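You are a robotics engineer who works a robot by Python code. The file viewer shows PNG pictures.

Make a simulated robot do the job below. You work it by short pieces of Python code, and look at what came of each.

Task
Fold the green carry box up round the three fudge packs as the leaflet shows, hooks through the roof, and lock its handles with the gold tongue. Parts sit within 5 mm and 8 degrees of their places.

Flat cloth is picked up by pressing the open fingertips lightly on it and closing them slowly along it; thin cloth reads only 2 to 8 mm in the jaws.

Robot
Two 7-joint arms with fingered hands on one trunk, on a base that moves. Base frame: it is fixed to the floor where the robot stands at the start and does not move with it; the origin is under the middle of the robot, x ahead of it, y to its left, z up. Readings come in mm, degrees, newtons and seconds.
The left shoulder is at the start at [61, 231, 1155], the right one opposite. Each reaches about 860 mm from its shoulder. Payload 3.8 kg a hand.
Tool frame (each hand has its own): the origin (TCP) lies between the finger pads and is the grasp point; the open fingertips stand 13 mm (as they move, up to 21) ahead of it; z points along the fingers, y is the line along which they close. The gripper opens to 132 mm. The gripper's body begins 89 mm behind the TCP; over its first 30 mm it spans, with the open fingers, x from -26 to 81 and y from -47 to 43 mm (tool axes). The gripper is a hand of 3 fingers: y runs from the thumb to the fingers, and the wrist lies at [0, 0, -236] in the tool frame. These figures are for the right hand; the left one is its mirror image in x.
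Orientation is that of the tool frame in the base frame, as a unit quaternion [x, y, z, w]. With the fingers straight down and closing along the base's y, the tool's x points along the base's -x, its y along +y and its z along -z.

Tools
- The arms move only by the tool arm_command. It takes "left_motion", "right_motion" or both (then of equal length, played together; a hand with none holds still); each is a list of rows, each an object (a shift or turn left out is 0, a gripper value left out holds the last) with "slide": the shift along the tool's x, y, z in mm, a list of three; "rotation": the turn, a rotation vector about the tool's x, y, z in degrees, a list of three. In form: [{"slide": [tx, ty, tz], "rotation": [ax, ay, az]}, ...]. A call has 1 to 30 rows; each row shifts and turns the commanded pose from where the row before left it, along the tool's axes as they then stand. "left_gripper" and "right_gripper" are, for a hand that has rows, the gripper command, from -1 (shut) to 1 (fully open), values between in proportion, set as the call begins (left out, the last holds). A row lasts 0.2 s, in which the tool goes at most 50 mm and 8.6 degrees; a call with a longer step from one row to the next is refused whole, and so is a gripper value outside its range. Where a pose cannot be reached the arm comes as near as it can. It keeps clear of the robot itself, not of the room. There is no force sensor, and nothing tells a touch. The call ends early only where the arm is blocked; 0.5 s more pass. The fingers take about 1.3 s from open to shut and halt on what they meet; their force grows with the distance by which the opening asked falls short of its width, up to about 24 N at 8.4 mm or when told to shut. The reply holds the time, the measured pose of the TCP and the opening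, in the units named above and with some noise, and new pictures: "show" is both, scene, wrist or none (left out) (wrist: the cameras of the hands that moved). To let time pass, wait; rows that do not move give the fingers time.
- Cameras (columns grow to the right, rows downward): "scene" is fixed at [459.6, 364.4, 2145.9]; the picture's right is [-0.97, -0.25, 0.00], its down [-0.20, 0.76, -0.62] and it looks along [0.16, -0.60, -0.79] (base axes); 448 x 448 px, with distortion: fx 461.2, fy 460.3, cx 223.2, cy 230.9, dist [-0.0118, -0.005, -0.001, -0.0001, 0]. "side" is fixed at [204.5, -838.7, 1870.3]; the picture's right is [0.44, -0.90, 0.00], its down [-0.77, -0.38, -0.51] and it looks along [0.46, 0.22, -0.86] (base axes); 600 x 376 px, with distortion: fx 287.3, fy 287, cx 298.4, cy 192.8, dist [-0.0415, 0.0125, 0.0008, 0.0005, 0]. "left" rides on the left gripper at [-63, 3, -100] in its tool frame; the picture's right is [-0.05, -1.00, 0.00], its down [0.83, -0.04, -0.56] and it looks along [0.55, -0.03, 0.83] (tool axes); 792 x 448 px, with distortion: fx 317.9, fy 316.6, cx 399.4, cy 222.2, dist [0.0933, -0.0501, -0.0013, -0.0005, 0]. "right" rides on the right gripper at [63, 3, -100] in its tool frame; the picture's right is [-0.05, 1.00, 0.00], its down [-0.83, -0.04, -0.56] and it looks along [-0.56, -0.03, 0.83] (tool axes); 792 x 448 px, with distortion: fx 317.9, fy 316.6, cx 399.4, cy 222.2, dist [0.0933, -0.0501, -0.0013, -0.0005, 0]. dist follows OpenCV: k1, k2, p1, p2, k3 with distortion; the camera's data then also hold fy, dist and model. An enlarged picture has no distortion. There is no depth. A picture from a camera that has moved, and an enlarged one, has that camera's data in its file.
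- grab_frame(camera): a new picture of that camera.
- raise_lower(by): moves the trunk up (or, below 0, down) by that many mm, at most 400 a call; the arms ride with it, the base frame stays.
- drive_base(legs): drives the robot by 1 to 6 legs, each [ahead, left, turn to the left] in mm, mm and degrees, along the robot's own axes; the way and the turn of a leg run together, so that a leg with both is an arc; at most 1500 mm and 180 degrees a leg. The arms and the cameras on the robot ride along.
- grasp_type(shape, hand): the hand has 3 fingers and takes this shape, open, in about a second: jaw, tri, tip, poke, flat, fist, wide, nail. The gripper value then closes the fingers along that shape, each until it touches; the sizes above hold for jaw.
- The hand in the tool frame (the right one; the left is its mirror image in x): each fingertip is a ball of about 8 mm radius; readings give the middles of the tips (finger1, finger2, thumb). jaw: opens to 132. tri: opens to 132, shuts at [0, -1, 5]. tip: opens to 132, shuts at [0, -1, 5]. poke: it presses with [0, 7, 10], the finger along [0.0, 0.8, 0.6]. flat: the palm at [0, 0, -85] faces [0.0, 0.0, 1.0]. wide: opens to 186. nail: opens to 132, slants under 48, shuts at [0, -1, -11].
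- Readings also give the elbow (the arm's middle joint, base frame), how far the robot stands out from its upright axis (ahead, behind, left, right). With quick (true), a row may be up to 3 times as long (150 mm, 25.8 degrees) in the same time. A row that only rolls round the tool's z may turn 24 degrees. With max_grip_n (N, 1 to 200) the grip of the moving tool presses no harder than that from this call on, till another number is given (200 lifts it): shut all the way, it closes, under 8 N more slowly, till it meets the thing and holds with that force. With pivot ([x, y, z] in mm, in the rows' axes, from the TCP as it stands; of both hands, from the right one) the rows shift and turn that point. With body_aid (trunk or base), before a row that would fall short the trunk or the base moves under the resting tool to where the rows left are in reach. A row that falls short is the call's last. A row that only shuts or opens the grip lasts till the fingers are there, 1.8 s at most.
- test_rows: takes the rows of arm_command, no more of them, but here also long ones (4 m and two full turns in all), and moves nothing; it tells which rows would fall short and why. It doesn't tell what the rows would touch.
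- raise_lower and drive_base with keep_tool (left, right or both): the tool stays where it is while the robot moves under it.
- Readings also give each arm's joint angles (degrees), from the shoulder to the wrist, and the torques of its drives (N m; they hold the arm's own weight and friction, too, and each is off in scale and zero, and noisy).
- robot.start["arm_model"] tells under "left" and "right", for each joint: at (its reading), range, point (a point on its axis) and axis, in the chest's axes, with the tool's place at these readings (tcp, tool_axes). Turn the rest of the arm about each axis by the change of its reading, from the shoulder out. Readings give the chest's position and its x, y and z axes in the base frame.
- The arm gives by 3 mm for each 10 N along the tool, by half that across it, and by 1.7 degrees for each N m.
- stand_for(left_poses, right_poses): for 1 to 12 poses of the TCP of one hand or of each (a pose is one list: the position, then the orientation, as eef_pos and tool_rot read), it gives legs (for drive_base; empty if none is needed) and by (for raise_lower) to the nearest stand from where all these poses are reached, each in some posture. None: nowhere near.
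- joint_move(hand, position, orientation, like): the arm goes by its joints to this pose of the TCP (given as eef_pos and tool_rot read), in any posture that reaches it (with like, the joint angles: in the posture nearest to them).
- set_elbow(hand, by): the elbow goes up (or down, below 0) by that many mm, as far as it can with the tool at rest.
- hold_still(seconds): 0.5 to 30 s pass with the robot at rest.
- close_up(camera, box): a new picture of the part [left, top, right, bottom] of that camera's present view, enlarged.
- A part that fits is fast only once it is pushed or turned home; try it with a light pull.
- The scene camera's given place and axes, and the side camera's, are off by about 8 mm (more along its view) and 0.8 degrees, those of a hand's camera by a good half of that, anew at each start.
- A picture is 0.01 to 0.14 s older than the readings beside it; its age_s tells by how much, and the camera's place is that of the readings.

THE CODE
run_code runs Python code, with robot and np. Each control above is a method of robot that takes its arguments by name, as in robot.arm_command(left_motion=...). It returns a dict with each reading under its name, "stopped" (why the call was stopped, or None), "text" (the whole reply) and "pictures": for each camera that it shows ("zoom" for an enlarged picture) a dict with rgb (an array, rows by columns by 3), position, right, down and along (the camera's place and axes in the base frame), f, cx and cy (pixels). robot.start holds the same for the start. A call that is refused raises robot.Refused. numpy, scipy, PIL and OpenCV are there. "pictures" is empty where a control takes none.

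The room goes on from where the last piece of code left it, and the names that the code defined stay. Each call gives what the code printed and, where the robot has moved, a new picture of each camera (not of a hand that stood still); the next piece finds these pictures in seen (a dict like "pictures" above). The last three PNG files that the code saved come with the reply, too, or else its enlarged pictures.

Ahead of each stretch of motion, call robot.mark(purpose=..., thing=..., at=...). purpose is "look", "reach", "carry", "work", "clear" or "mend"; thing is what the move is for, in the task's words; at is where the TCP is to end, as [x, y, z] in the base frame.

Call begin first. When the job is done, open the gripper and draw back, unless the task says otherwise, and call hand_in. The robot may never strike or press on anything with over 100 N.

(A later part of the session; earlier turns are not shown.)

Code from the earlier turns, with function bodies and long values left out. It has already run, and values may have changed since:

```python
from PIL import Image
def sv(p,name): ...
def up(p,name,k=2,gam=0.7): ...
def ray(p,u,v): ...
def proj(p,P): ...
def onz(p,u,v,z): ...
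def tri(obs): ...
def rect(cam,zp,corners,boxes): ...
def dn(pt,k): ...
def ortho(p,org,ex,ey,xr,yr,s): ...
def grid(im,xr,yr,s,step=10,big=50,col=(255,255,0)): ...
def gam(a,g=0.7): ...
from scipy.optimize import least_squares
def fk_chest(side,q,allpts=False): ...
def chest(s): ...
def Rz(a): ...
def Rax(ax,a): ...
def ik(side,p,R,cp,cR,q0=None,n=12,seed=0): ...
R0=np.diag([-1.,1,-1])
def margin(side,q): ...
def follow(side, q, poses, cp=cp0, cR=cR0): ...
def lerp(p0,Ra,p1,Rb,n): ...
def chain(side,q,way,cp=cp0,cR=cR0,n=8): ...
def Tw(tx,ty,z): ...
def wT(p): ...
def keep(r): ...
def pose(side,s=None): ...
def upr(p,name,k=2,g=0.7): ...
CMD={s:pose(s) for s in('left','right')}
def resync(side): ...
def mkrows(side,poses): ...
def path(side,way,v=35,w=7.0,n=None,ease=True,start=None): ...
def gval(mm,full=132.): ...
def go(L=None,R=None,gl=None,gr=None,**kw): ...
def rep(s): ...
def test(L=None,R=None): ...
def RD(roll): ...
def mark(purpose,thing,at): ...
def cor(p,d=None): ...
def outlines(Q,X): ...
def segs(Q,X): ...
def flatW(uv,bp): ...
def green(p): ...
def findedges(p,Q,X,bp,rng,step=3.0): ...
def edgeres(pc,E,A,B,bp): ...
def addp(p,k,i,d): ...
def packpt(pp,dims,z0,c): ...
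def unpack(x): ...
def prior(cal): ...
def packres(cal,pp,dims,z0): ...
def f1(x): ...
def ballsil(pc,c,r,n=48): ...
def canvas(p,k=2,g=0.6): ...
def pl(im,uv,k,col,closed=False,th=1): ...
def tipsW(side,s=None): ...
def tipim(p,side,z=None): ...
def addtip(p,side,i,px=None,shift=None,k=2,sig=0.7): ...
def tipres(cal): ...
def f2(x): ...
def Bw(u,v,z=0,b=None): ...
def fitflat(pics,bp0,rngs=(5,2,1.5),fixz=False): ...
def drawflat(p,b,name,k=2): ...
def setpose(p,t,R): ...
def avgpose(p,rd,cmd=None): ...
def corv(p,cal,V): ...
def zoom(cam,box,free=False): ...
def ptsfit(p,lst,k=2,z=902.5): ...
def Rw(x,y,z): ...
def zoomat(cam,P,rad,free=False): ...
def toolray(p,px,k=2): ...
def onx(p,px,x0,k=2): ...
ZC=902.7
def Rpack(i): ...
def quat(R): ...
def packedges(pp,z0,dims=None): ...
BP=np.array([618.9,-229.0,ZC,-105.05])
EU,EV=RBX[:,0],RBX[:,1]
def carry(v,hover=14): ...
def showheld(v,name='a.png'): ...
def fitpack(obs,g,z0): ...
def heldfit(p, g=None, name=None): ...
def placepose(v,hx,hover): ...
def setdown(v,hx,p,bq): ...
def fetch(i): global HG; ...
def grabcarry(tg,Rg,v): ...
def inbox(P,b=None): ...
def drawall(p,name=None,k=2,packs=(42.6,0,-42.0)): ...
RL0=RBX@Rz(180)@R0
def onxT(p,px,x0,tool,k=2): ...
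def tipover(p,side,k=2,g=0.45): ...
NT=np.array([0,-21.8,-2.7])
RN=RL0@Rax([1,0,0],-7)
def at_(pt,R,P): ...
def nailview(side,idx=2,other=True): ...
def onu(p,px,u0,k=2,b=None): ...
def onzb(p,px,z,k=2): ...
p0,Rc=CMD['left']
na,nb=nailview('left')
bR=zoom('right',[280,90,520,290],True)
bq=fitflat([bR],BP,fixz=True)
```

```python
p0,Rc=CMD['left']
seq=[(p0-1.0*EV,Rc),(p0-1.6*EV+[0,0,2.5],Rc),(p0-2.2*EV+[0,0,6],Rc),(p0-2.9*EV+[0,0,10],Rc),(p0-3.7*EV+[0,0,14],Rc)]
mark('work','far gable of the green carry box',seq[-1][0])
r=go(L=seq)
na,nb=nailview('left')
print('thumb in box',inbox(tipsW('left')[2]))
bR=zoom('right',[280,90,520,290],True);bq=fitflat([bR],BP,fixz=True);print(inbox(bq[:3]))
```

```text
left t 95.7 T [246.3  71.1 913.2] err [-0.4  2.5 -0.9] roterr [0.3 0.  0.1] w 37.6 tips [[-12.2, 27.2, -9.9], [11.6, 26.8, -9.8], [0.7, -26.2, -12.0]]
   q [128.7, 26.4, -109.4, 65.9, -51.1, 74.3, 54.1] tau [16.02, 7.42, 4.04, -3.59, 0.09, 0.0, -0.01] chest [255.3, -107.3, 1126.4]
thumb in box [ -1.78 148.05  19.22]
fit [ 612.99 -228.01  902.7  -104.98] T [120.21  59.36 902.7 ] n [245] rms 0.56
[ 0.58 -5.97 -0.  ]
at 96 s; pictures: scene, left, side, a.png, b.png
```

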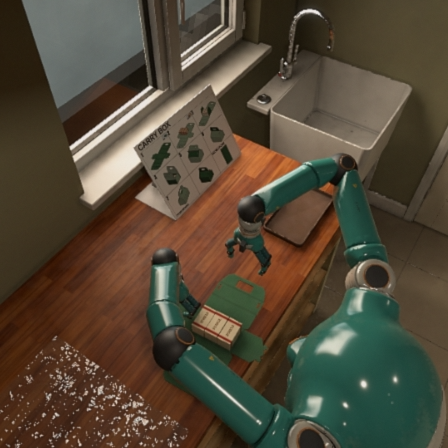

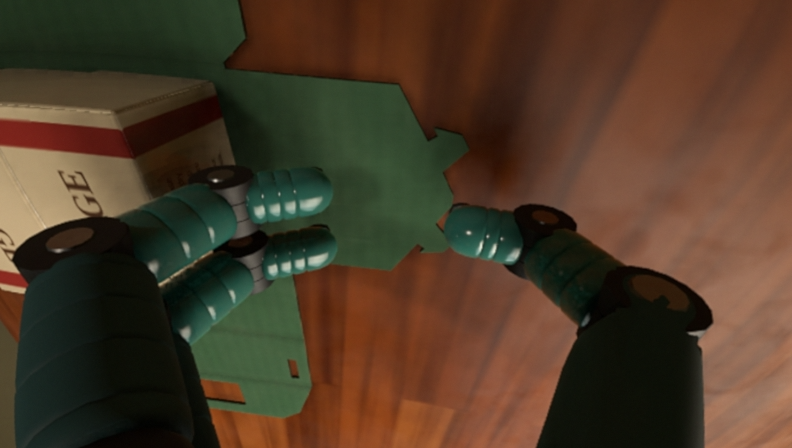

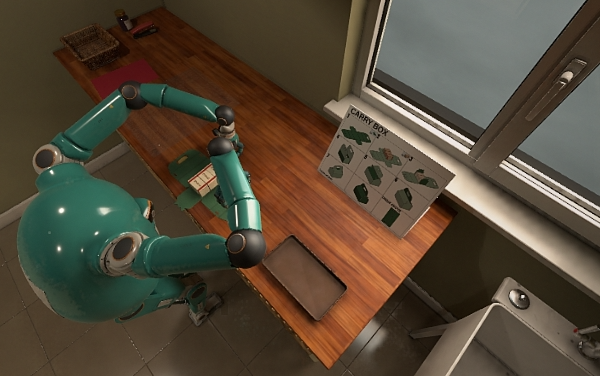

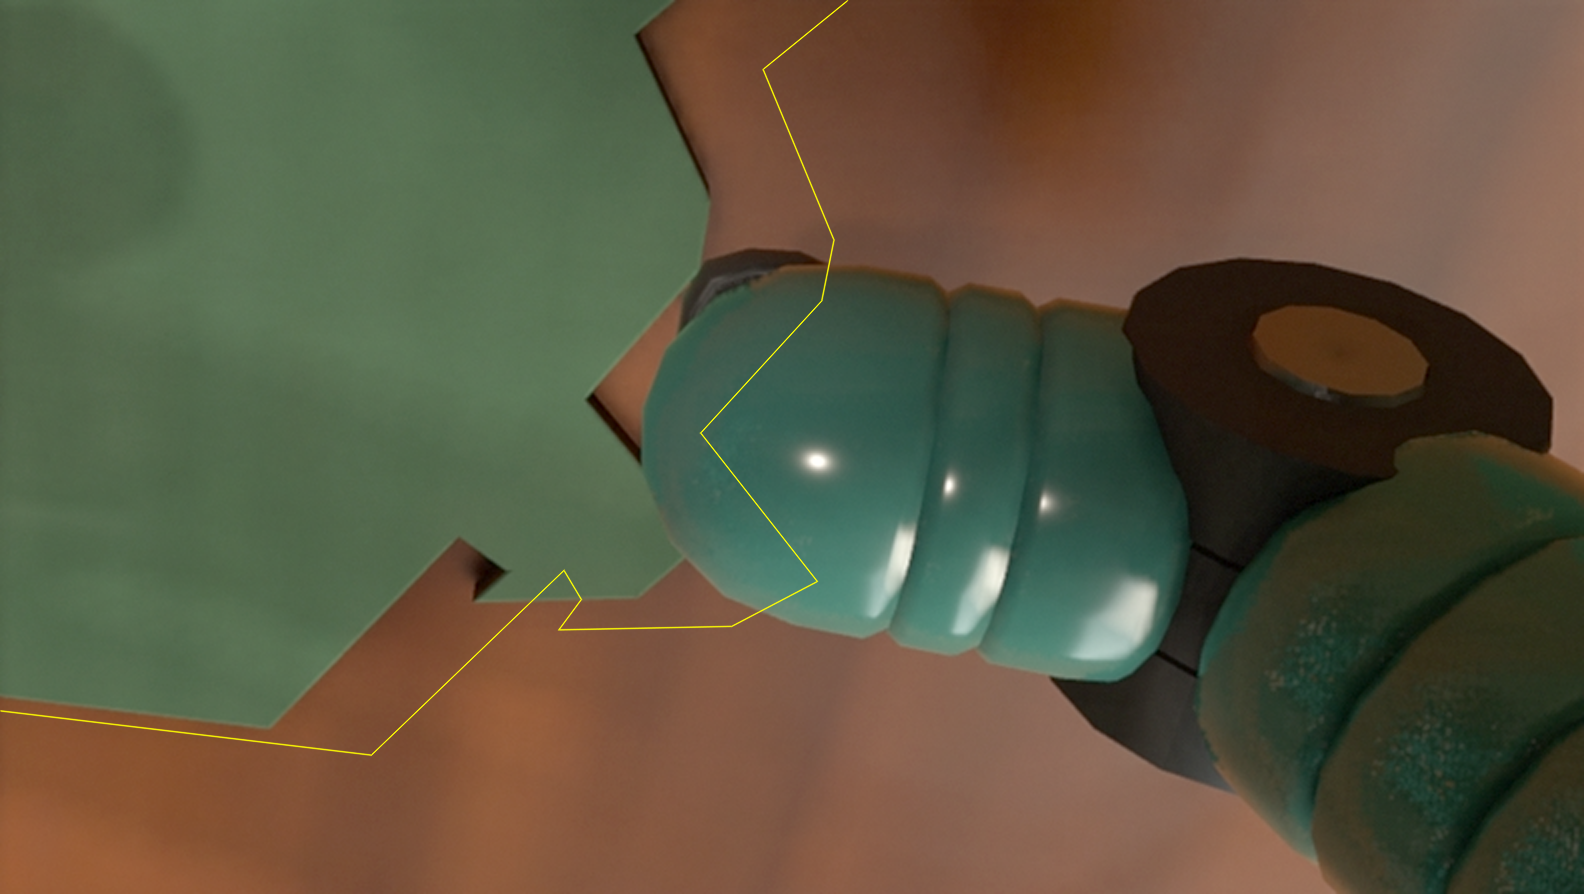

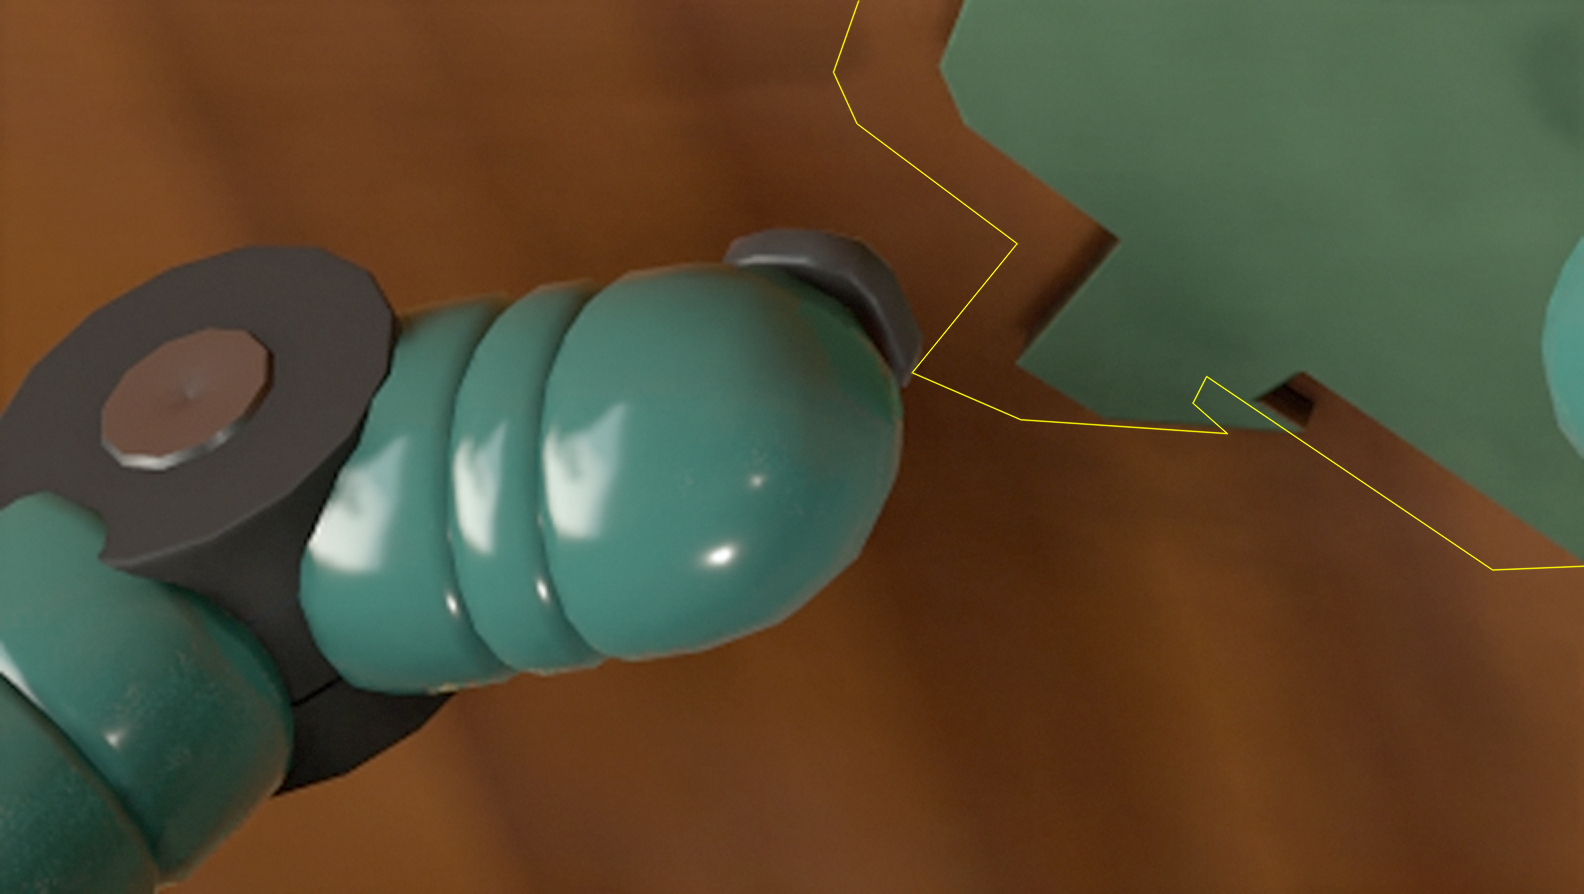

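```python
bS=zoom('scene',[160,265,280,400]);bq=fitflat([bR,bS],bq,fixz=True)
BP=bq.copy();RBX=Rz(BP[3]);EU,EV=RBX[:,0],RBX[:,1]
RBR=RBX@Rz(180-38)@R0@Rax([1,0,0],-0.5)
pb=Bw(118,0,0)*[1,1,0]+[0,0,912.0]
print([inbox(pb+RBR@np.array(t)).round(0) for t in([12,74,5],[-12,74,5],[0,-75,4])])
mark('reach','green carry box (hold it down)',pb)
r=go(R=path('right',[(pb+[0,0,40]+12*EU,RBR),(pb+[0,0,8],RBR),(pb,RBR)],v=20,w=6),gr=1.0)
mark('mend','far gable of the green carry box',at_(NT,RN,Bw(0,154,-1.6))[0])
r=go(L=path('left',[at_(NT,RN,Bw(1.2,154.5,4)),at_(NT,RN,Bw(1.2,154,-2.3))],n=4))
p0,Rc=CMD['left']
mark('work','far gable of the green carry box',p0-8*EV)
r=go(L=path('left',[(p0-8*EV,Rc)],n=4))
na,nb=nailview('left')
print('thumb in box',inbox(tipsW('left')[2]))
```

```text
fit [ 612.94 -227.91  902.7  -104.98] T [120.13  59.44 902.7 ] n [243, 349] rms 0.5
[array([ 82., -66.,   5.]), array([ 63., -51.,   5.]), array([164.,  59.,   5.])]
right t 98.4 T [128.6 -59.6 913.4] err [ 0.2 -1.3  1.4] roterr [-0.  -0.2 -0.3] w 131.1 tips [[12.2, 74.0, 4.4], [-12.4, 73.9, 4.7], [0.4, -76.3, 4.0]]
   q [113.5, 66.8, -89.3, 123.2, -81.7, 75.8, 117.3] tau [12.13, 2.06, 4.65, -0.67, 0.14, 0.01, 0.0] chest [252.3, -106.8, 1130.4]
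left t 99.7 T [252.1  68.9 900. ] err [ 0.2  1.4 -0.4] roterr [ 0.2 -0.1  0.1] w 37.6 tips [[-12.2, 27.2, -9.9], [11.6, 26.8, -9.8], [-0.6, -28.0, -13.0]]
   q [126.0, 24.5, -109.8, 63.1, -51.6, 73.6, 52.9] tau [15.64, 7.4, 3.71, -2.67, 0.09, -0.07, 0.02] chest [252.3, -107.0, 1130.4]
left t 101.0 T [246.8  68.  900.8] err [2.9 1.  0.4] roterr [ 0.2 -0.2  0.1] w 38.4 tips [[-12.2, 27.2, -9.9], [11.6, 26.8, -9.8], [-0.2, -29.7, -12.1]]
   q [126.6, 25.4, -109.9, 65.9, -51.9, 72.5, 54.5] tau [14.42, 6.08, 4.0, -1.68, 0.81, 0.41, -0.02] chest [252.4, -106.9, 1130.3]
thumb in box [  0.18 157.9    6.59]
at 101 s; pictures: scene, right, left, side, a.png, b.png
```

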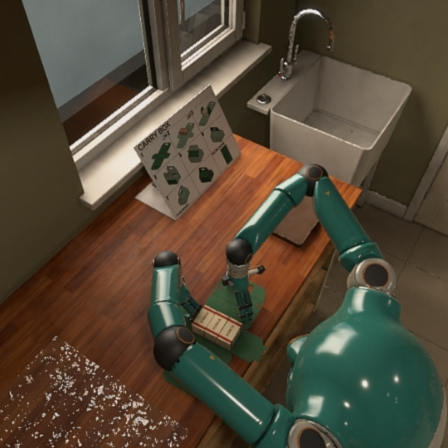

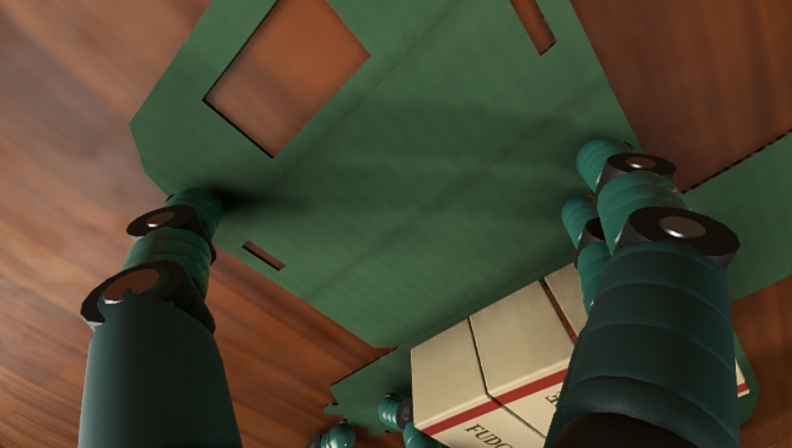

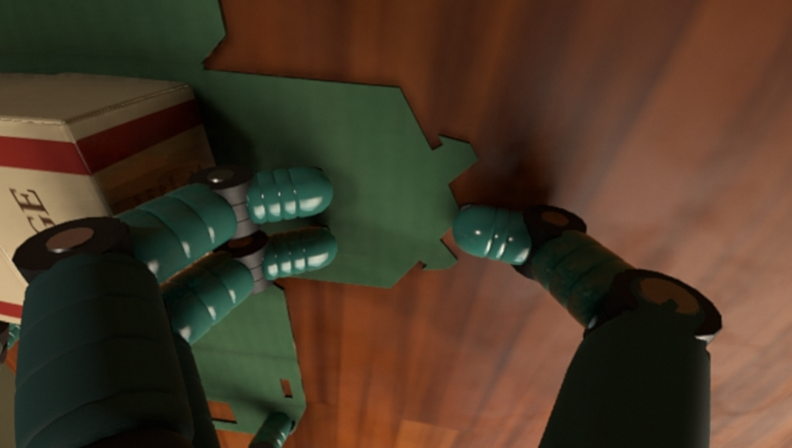

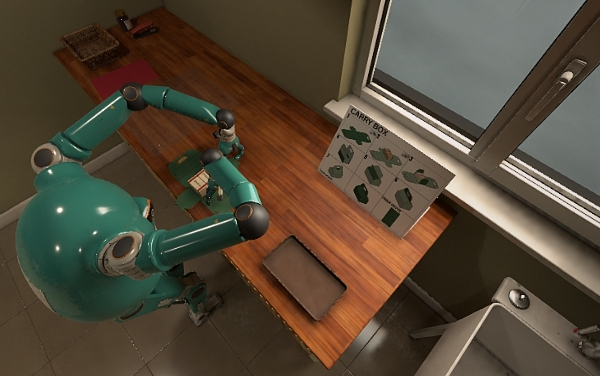

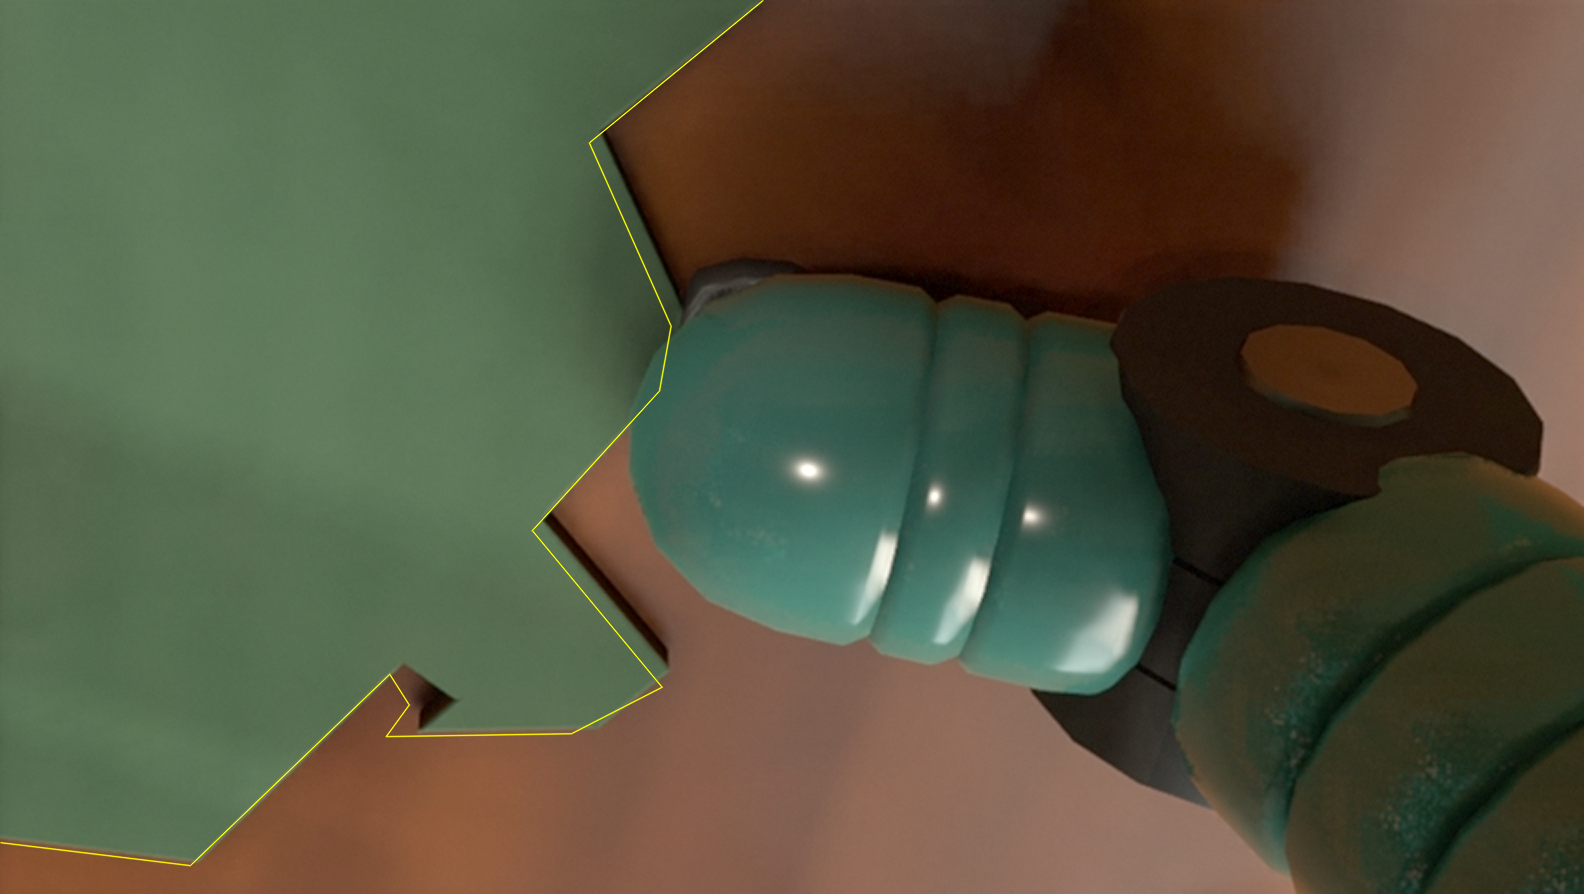

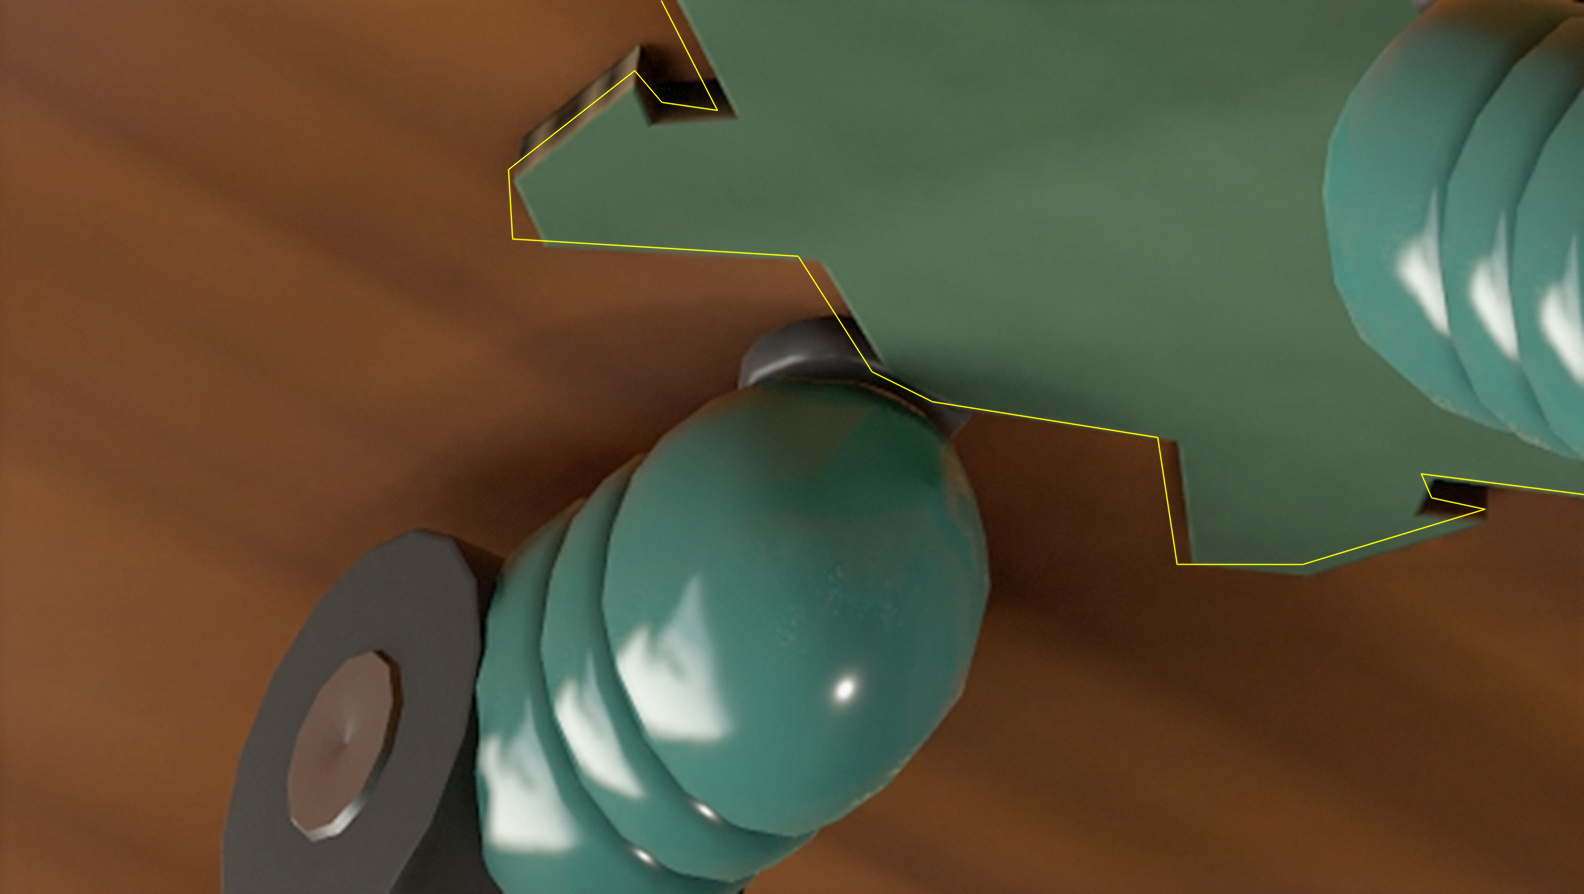

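```python
p0,Rc=CMD['left'];PN0=p0.copy()
def arcoff(z,r=82.5): return r-np.sqrt(r*r-z*z)
seq=[(p0-(0.6+arcoff(z))*EV+[0,0,z],Rc) for z in(0.0,2,5,9,14)]
mark('work','far gable of the green carry box',seq[-1][0])
r=go(L=seq)
na,nb=nailview('left')
print('thumb in box',inbox(tipsW('left')[2]))
bR=zoom('right',[0,0,792,448]);bq=fitflat([bR],BP,fixz=True);print(inbox(bq[:3]))
```

```text
left t 102.3 T [243.1  68.5 914.4] err [1.  1.6 0. ] roterr [ 0.2 -0.1  0.1] w 37.6 tips [[-12.2, 27.2, -9.9], [11.6, 26.8, -9.8], [-0.3, -28.2, -11.3]]
   q [127.8, 26.2, -109.4, 66.5, -51.4, 73.6, 54.7] tau [15.76, 6.73, 4.41, -2.51, 0.85, 0.48, -0.04] chest [252.3, -106.8, 1130.4]
thumb in box [ -0.66 152.7   19.53]
fit [ 608.66 -226.99  902.7  -104.18] T [115.79  58.92 902.7 ] n [247] rms 0.56
[ 0.22 -4.37  0.  ]
at 102 s; pictures: scene, left, side, a.png, b.png
```

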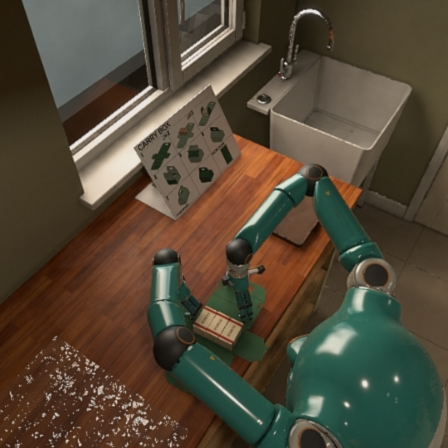

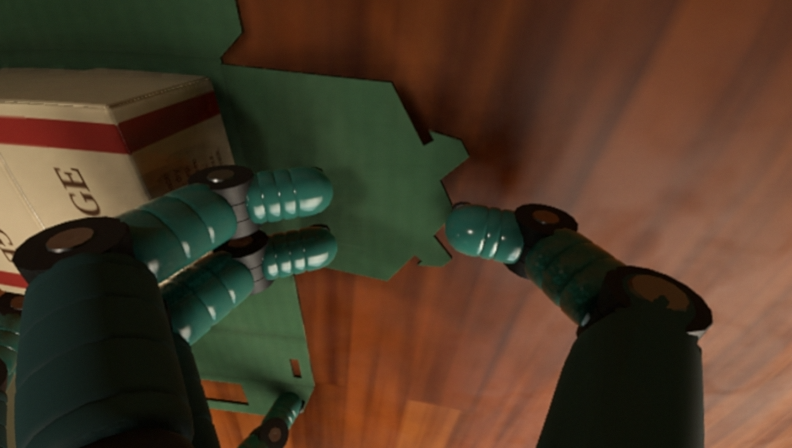

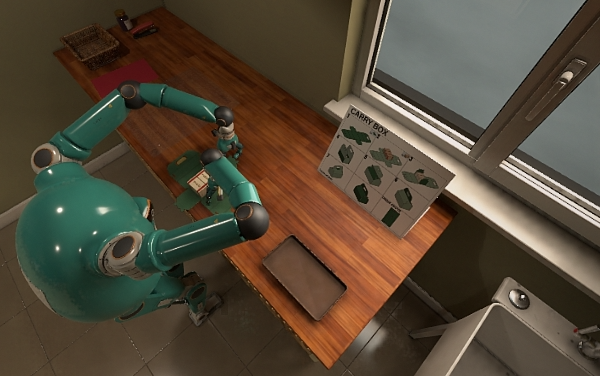

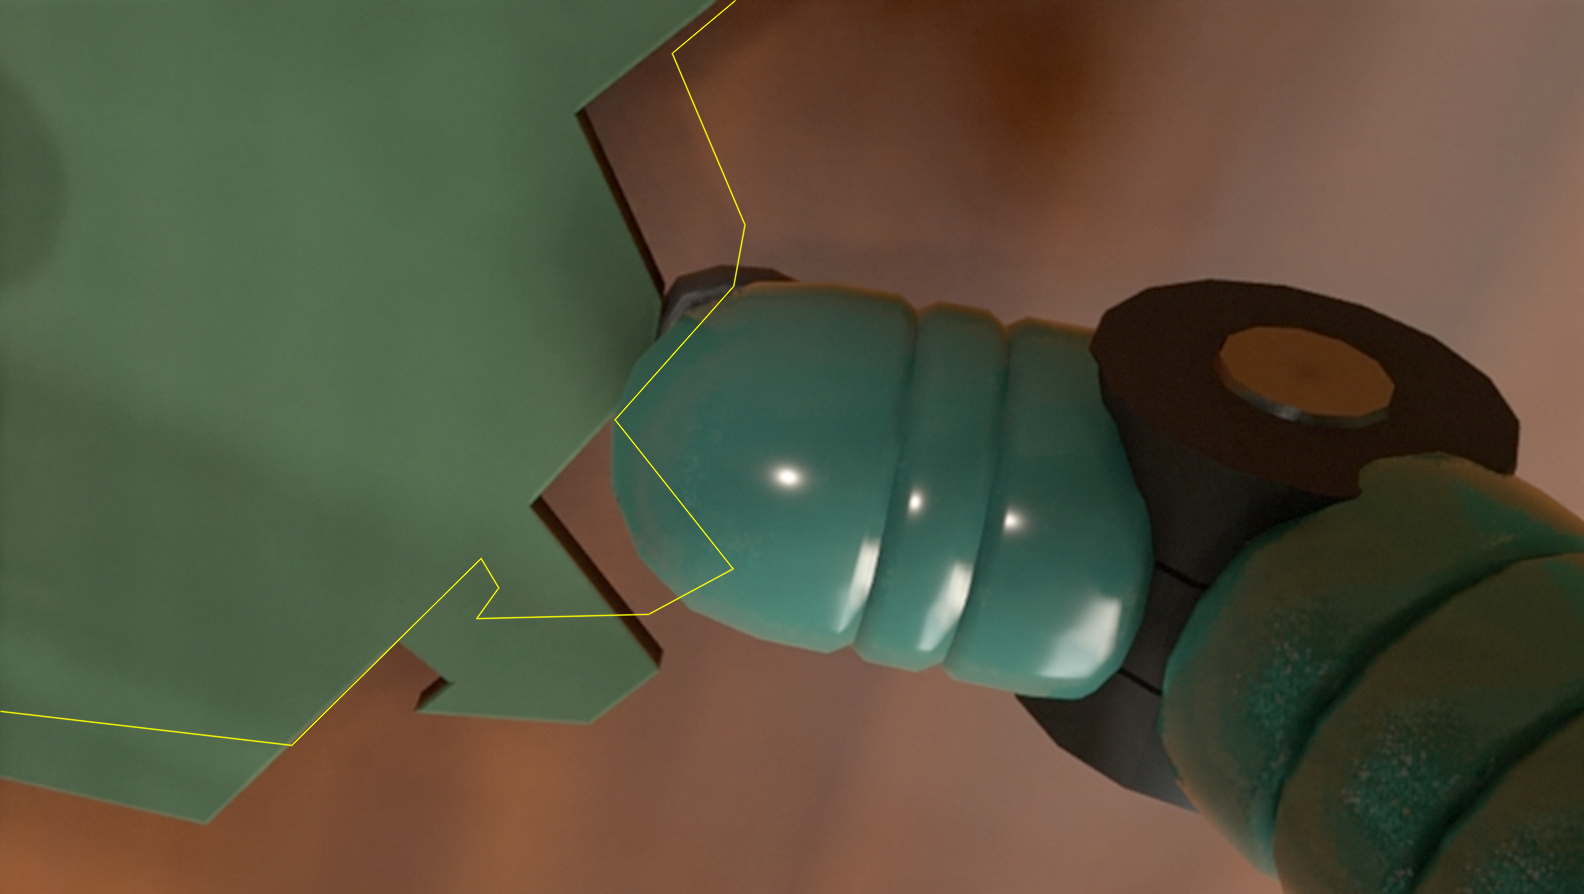

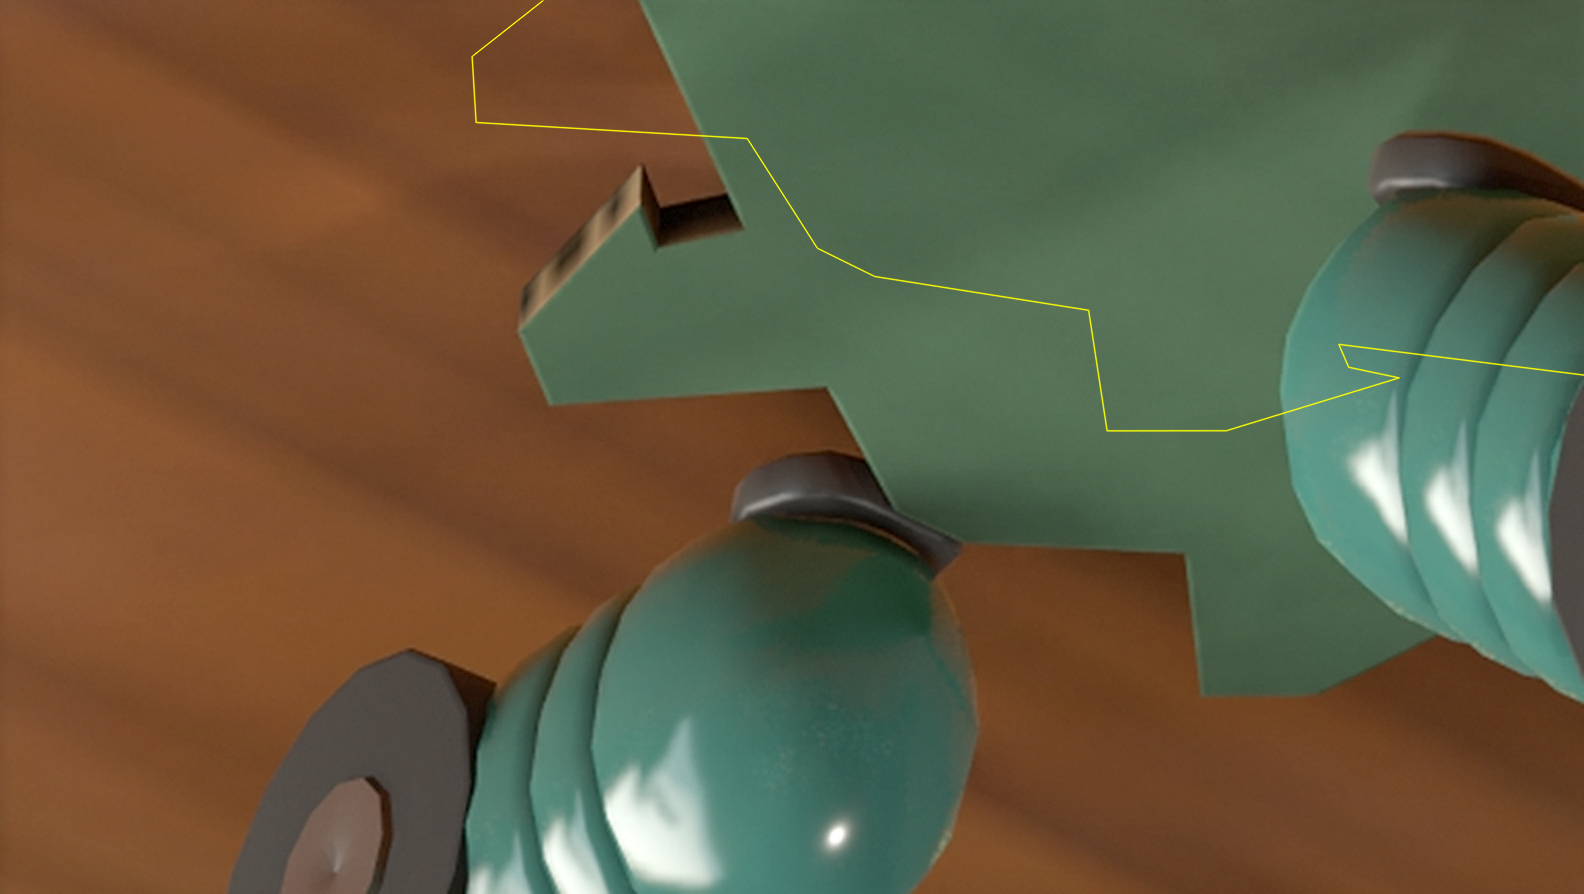

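```python
BP=bq.copy();RBX=Rz(BP[3]);EU,EV=RBX[:,0],RBX[:,1]
TH=1.6;HZ=-0.8
UA,VB,U1,U2,U3=42.3,68.2,103.3,153.0,199.6
GP=np.array([[41.2,68.2],[41.2,127],[23.2,138.9],[25.4,142.2],[28.3,140.2],[26.4,150.5],[21.5,153.9],[11.9,145.6],[2.3,151]]);GP=np.vstack([GP,(GP*[-1,1])[::-1]])
def mir(a): a=np.array(a,float);return np.vstack([a,(a*[1,-1])[::-1]])
POLY={'gable':[GP],'wall':[mir([[UA,68.2],[50.5,77.8],[U1,77.8]])],
 'roof':[mir([[U1,77.8],[U2,77.8]])]+[np.array([[124.3,s*65.4],[144.3,s*65.4],[144.3,s*70.7],[124.3,s*70.7]]) for s in(1,-1)],
 'handle':[mir([[U2,77.8],[187.4,65.9],[U3,52]])],'tongue':[mir([[165.4,22.3],[178.5,22.3],[184.5,16.3]])]}
HOLE={1:mir([[160,26.2],[188,26.2]]),-1:mir([[165.4,26.1],[187.5,26.1]])}
ANG={'g':{1:0.,-1:0.},'w':{1:0.,-1:0.},'r':{1:0.,-1:0.},'h':{1:0.,-1:0.},'t':0.}   # absolute slopes, 0 = flat outward
def dvec(a): a=np.radians(a);return np.array([np.cos(a),np.sin(a)]),np.array([-np.sin(a),np.cos(a)])
def panelpt(kind,s,a,b,n=0.,A=None):
    """box coords of flat point (a across, b along); n = offset from the mid-plane toward the inner face"""
    A=A or ANG;a=np.atleast_1d(np.asarray(a,float));b=np.atleast_1d(np.asarray(b,float))
    if kind=='gable':
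        d,m=dvec(A['g'][s]);q=np.array([VB,HZ])+(b-VB)[:,None]*d+n*m
        return np.stack([a+0*b,s*q[:,0],q[:,1]],-1)
    o=np.array([UA,HZ]);u0=UA;ang=A['w'][s]
    for k,(un,key) in zip(('roof','handle','tongue'),((U1,'r'),(U2,'h'),(165.4,'t'))):
        if ('wall','roof','handle','tongue').index(kind)>=('wall','roof','handle','tongue').index(k):
            o=o+(un-u0)*dvec(ang)[0];u0=un;ang=A[key][s] if key!='t' else A['h'][s]+A['t']
    d,m=dvec(ang);q=o+(a-u0)[:,None]*d+n*m
    return np.stack([s*q[:,0],b+0*a,q[:,1]],-1)
def toW(P,b=None):
    b=BP if b is None else b
    return b[:3]+np.asarray(P)@Rz(b[3]).T
def modellines(A=None,b=None,n=0.8):
    out=[]
    for s in(1,-1):
        for kind in('gable','wall','roof','handle')+(('tongue',) if s<0 else ()):
            for o in POLY[kind]+([HOLE[s]] if kind=='handle' else []): out.append((kind,s,toW(panelpt(kind,s,o[:,0],o[:,1],n,A),b)))
    return out
def drawm(p,name=None,k=2,g=0.6,A=None,b=None,n=0.8,only=None):
    im=canvas(p,k,g);pc=cor(p)
    for kind,s,P in modellines(A,b,n):
        if only and (kind,s) not in only: continue
        if ((P-pc['position'])@pc['along']).min()>5: pl(im,proj(pc,P),k,(255,255,0) if kind!='gable' else (255,120,255),True)
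    if name: Image.fromarray(im).save(name)
    return im
p0,Rc=CMD['left'];Pn=inbox(p0+Rc@NT);d=Pn[1:]-[VB,HZ];r0=np.linalg.norm(d);a0=np.degrees(np.arctan2(d[1],d[0]));print(Pn,r0,a0)
def garc(s,u,r,a): dd=dvec(a)[0];return toW([u,s*(VB+r*dd[0]),HZ+r*dd[1]])
seq=[at_(NT,Rc,garc(1,Pn[0],r0-0.3-0.5*(a-a0)/40,a)) for a in np.linspace(a0,50,11)[1:]]
mark('work','far gable of the green carry box',seq[-1][0])
r=go(L=seq)
ANG['g'][1]=50
bR=zoom('right',[0,0,792,448]);bq=fitflat([bR],BP,fixz=True);print(inbox(bq[:3]))
na=zoomat('left',tipsW('left')[2],45);drawm(na,'a.png',b=bq);nb=zoomat('side',Bw(0,100,40),70);drawm(nb,'b.png',b=bq)
```

```text
[  3.06 148.54  11.7 ] 81.310863064822 8.84319872439301
left t 104.8 T [214.9  65.7 963.9] err [1.3 1.3 0.4] roterr [ 0.1 -0.  -0. ] w 37.7 tips [[-12.2, 27.2, -9.9], [11.6, 26.8, -9.8], [-0.3, -28.2, -11.3]]
   q [133.6, 30.6, -107.5, 74.8, -49.8, 75.4, 59.2] tau [15.69, 7.88, 4.5, -3.42, 0.27, 0.16, -0.02] chest [252.2, -106.8, 1130.3]
fit [ 607.91 -227.08  902.7  -103.91] T [115.11  58.58 902.7 ] n [255] rms 0.58
[ 0.28 -0.71 -0.  ]
at 105 s; pictures: scene, left, side, a.png, b.png
```

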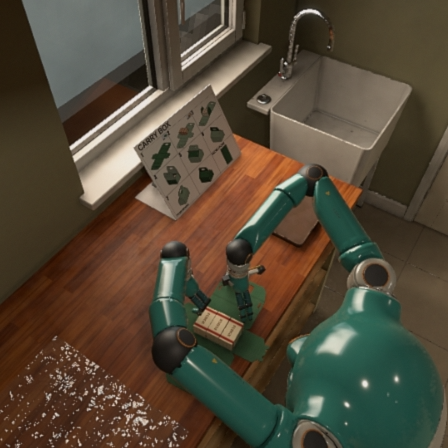

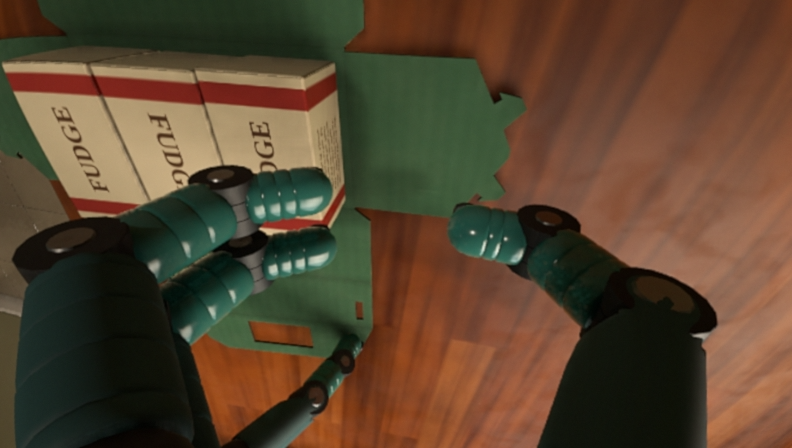

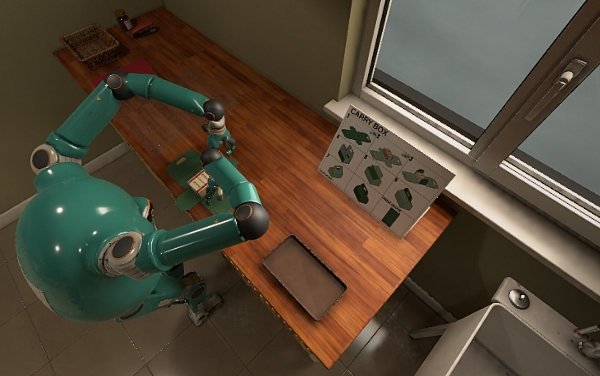

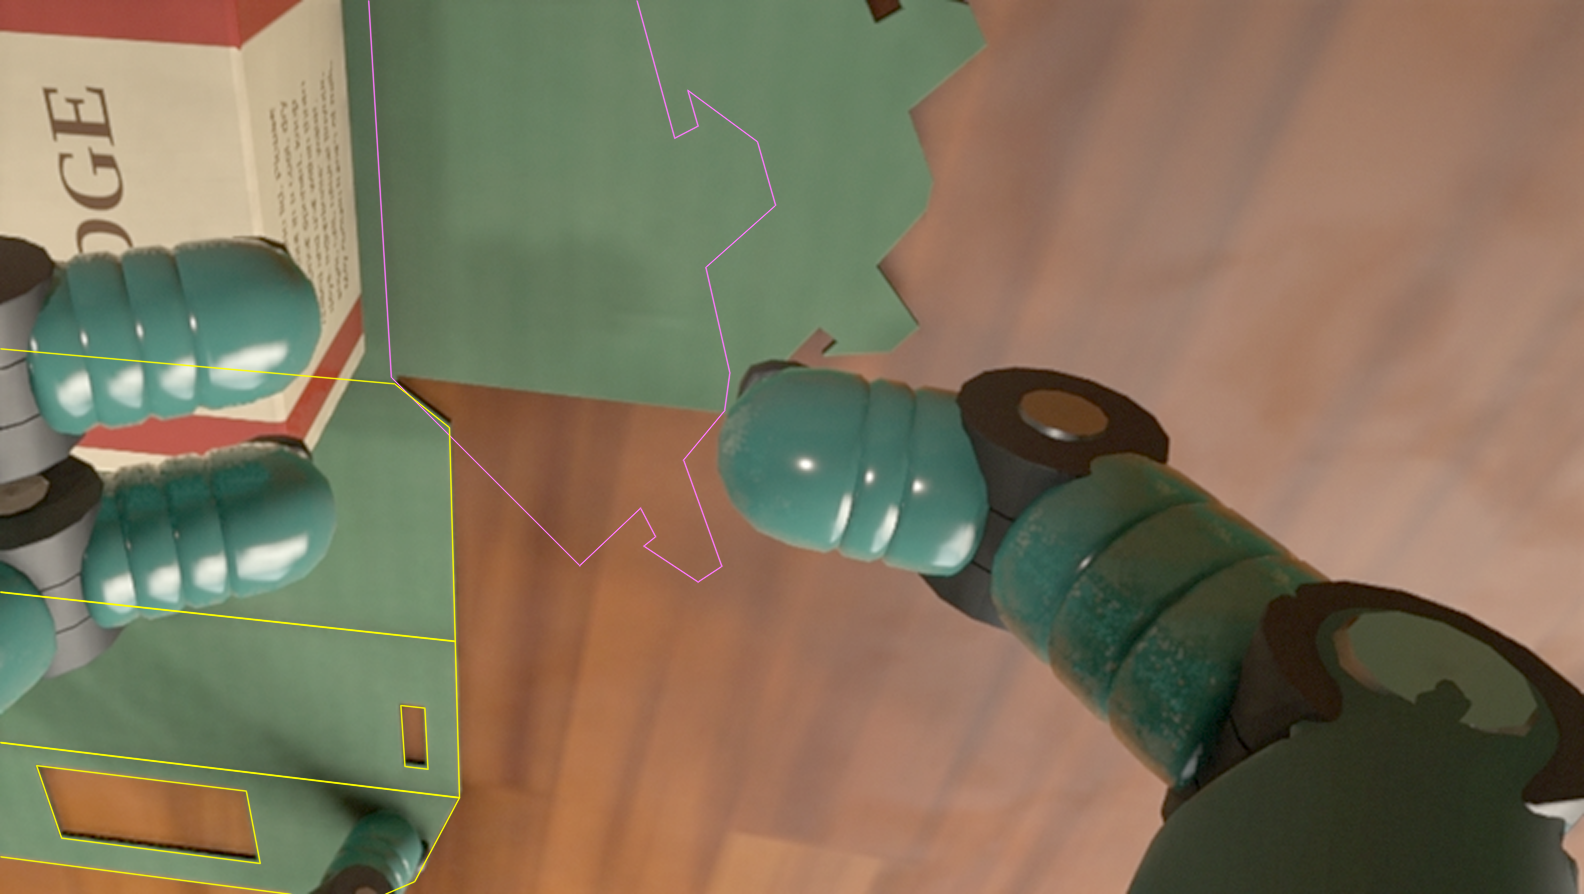

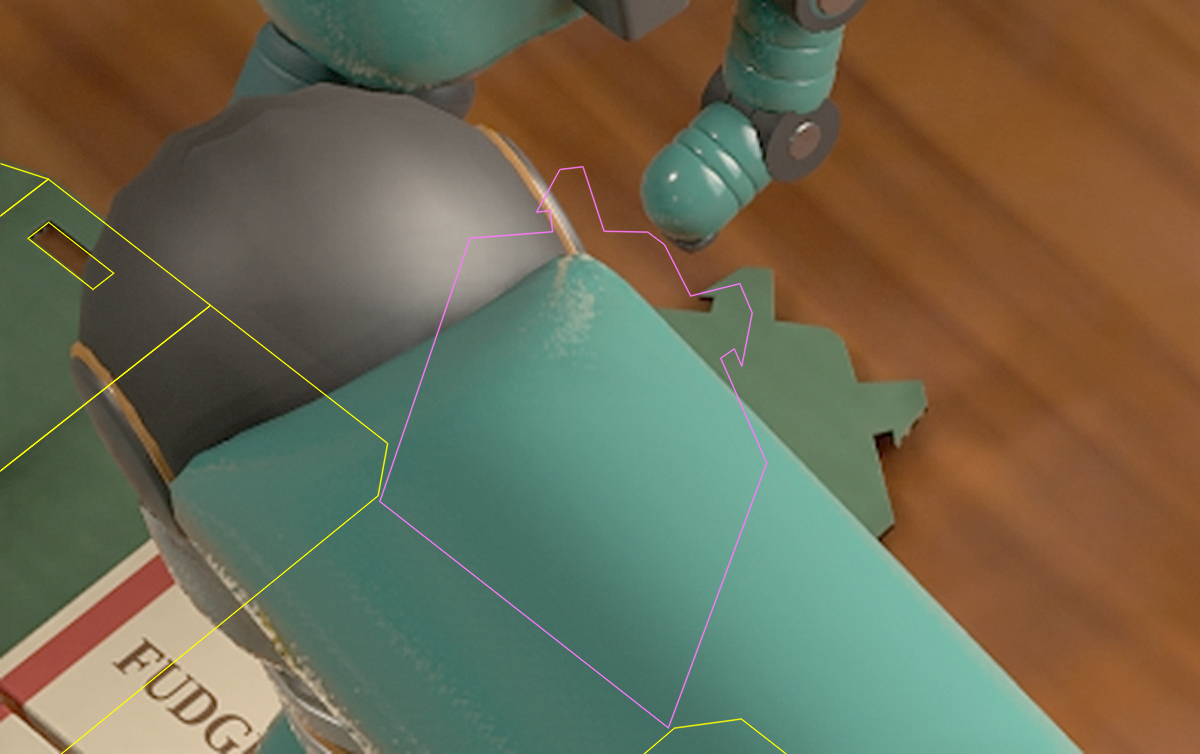

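```python
BP=bq.copy();RBX=Rz(BP[3]);EU,EV=RBX[:,0],RBX[:,1]
import copy
def fitang(obs,keys,A=None,b=None,freeb=False,k=2):
    """obs: (picture, px, kind, s, a, b, n); keys like ('g',1)"""
    A=copy.deepcopy(A or ANG);b0=(BP if b is None else b).copy()
    def setx(x):
        for kk,v in zip(keys,x):
            if kk=='t': A['t']=float(v)
            else: A[kk[0]][kk[1]]=float(v)
        bb=b0.copy()
        if freeb: bb[[0,1,3]]+=x[len(keys):]
        return bb
    def f(x):
        bb=setx(x);r=[]
        for p,px,kind,s,a,b_,n in obs:
            P=toW(panelpt(kind,s,a,b_,n,A)[0] if kind!='base' else [a,b_,HZ+n],bb);pc=cor(p)
            r.append((proj(pc,P)-dn(px,k))*((P-pc['position'])@pc['along'])/pc['f'])
        return np.r_[np.concatenate(r),x[len(keys):]*[.05,.05,.1] if freeb else []]
    x0=[A['t'] if kk=='t' else A[kk[0]][kk[1]] for kk in keys]+([0,0,0] if freeb else [])
    s_=least_squares(f,np.array(x0,float));bb=setx(s_.x);print(dict(zip(keys,s_.x.round(1))),'db',inbox(bb[:3],b0).round(1),(bb[3]-b0[3]).round(2),'res mm',s_.fun.round(1))
    return A,bb
A_,_=fitang([(na,(987,44),'gable',1,-21.5,153.9,.8),(na,(909,110),'gable',1,-11.9,145.6,.8),(na,(877,265),'gable',1,11.9,145.6,.8),(na,(917,326),'gable',1,21.5,153.9,.8),(nb,(773,270),'gable',1,-21.5,153.9,.8),(nb,(922,381),'gable',1,21.5,153.9,.8)],[('g',1)])
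ANG=A_
g1=zoom('left',[330,30,560,230]);drawm(g1,'a.png')
g2=zoomat('right',Bw(10,130,5),35);drawm(g2,'b.png')
```

```text
{('g', 1): np.float64(2.2)} db [0. 0. 0.] 0.0 res mm [-0.1  0.5 -0.1  0.4 -0.1  0.4  0.2  0.4 -0.2  0.4  0.1  0.5]
at 105 s; pictures: a.png, b.png
```

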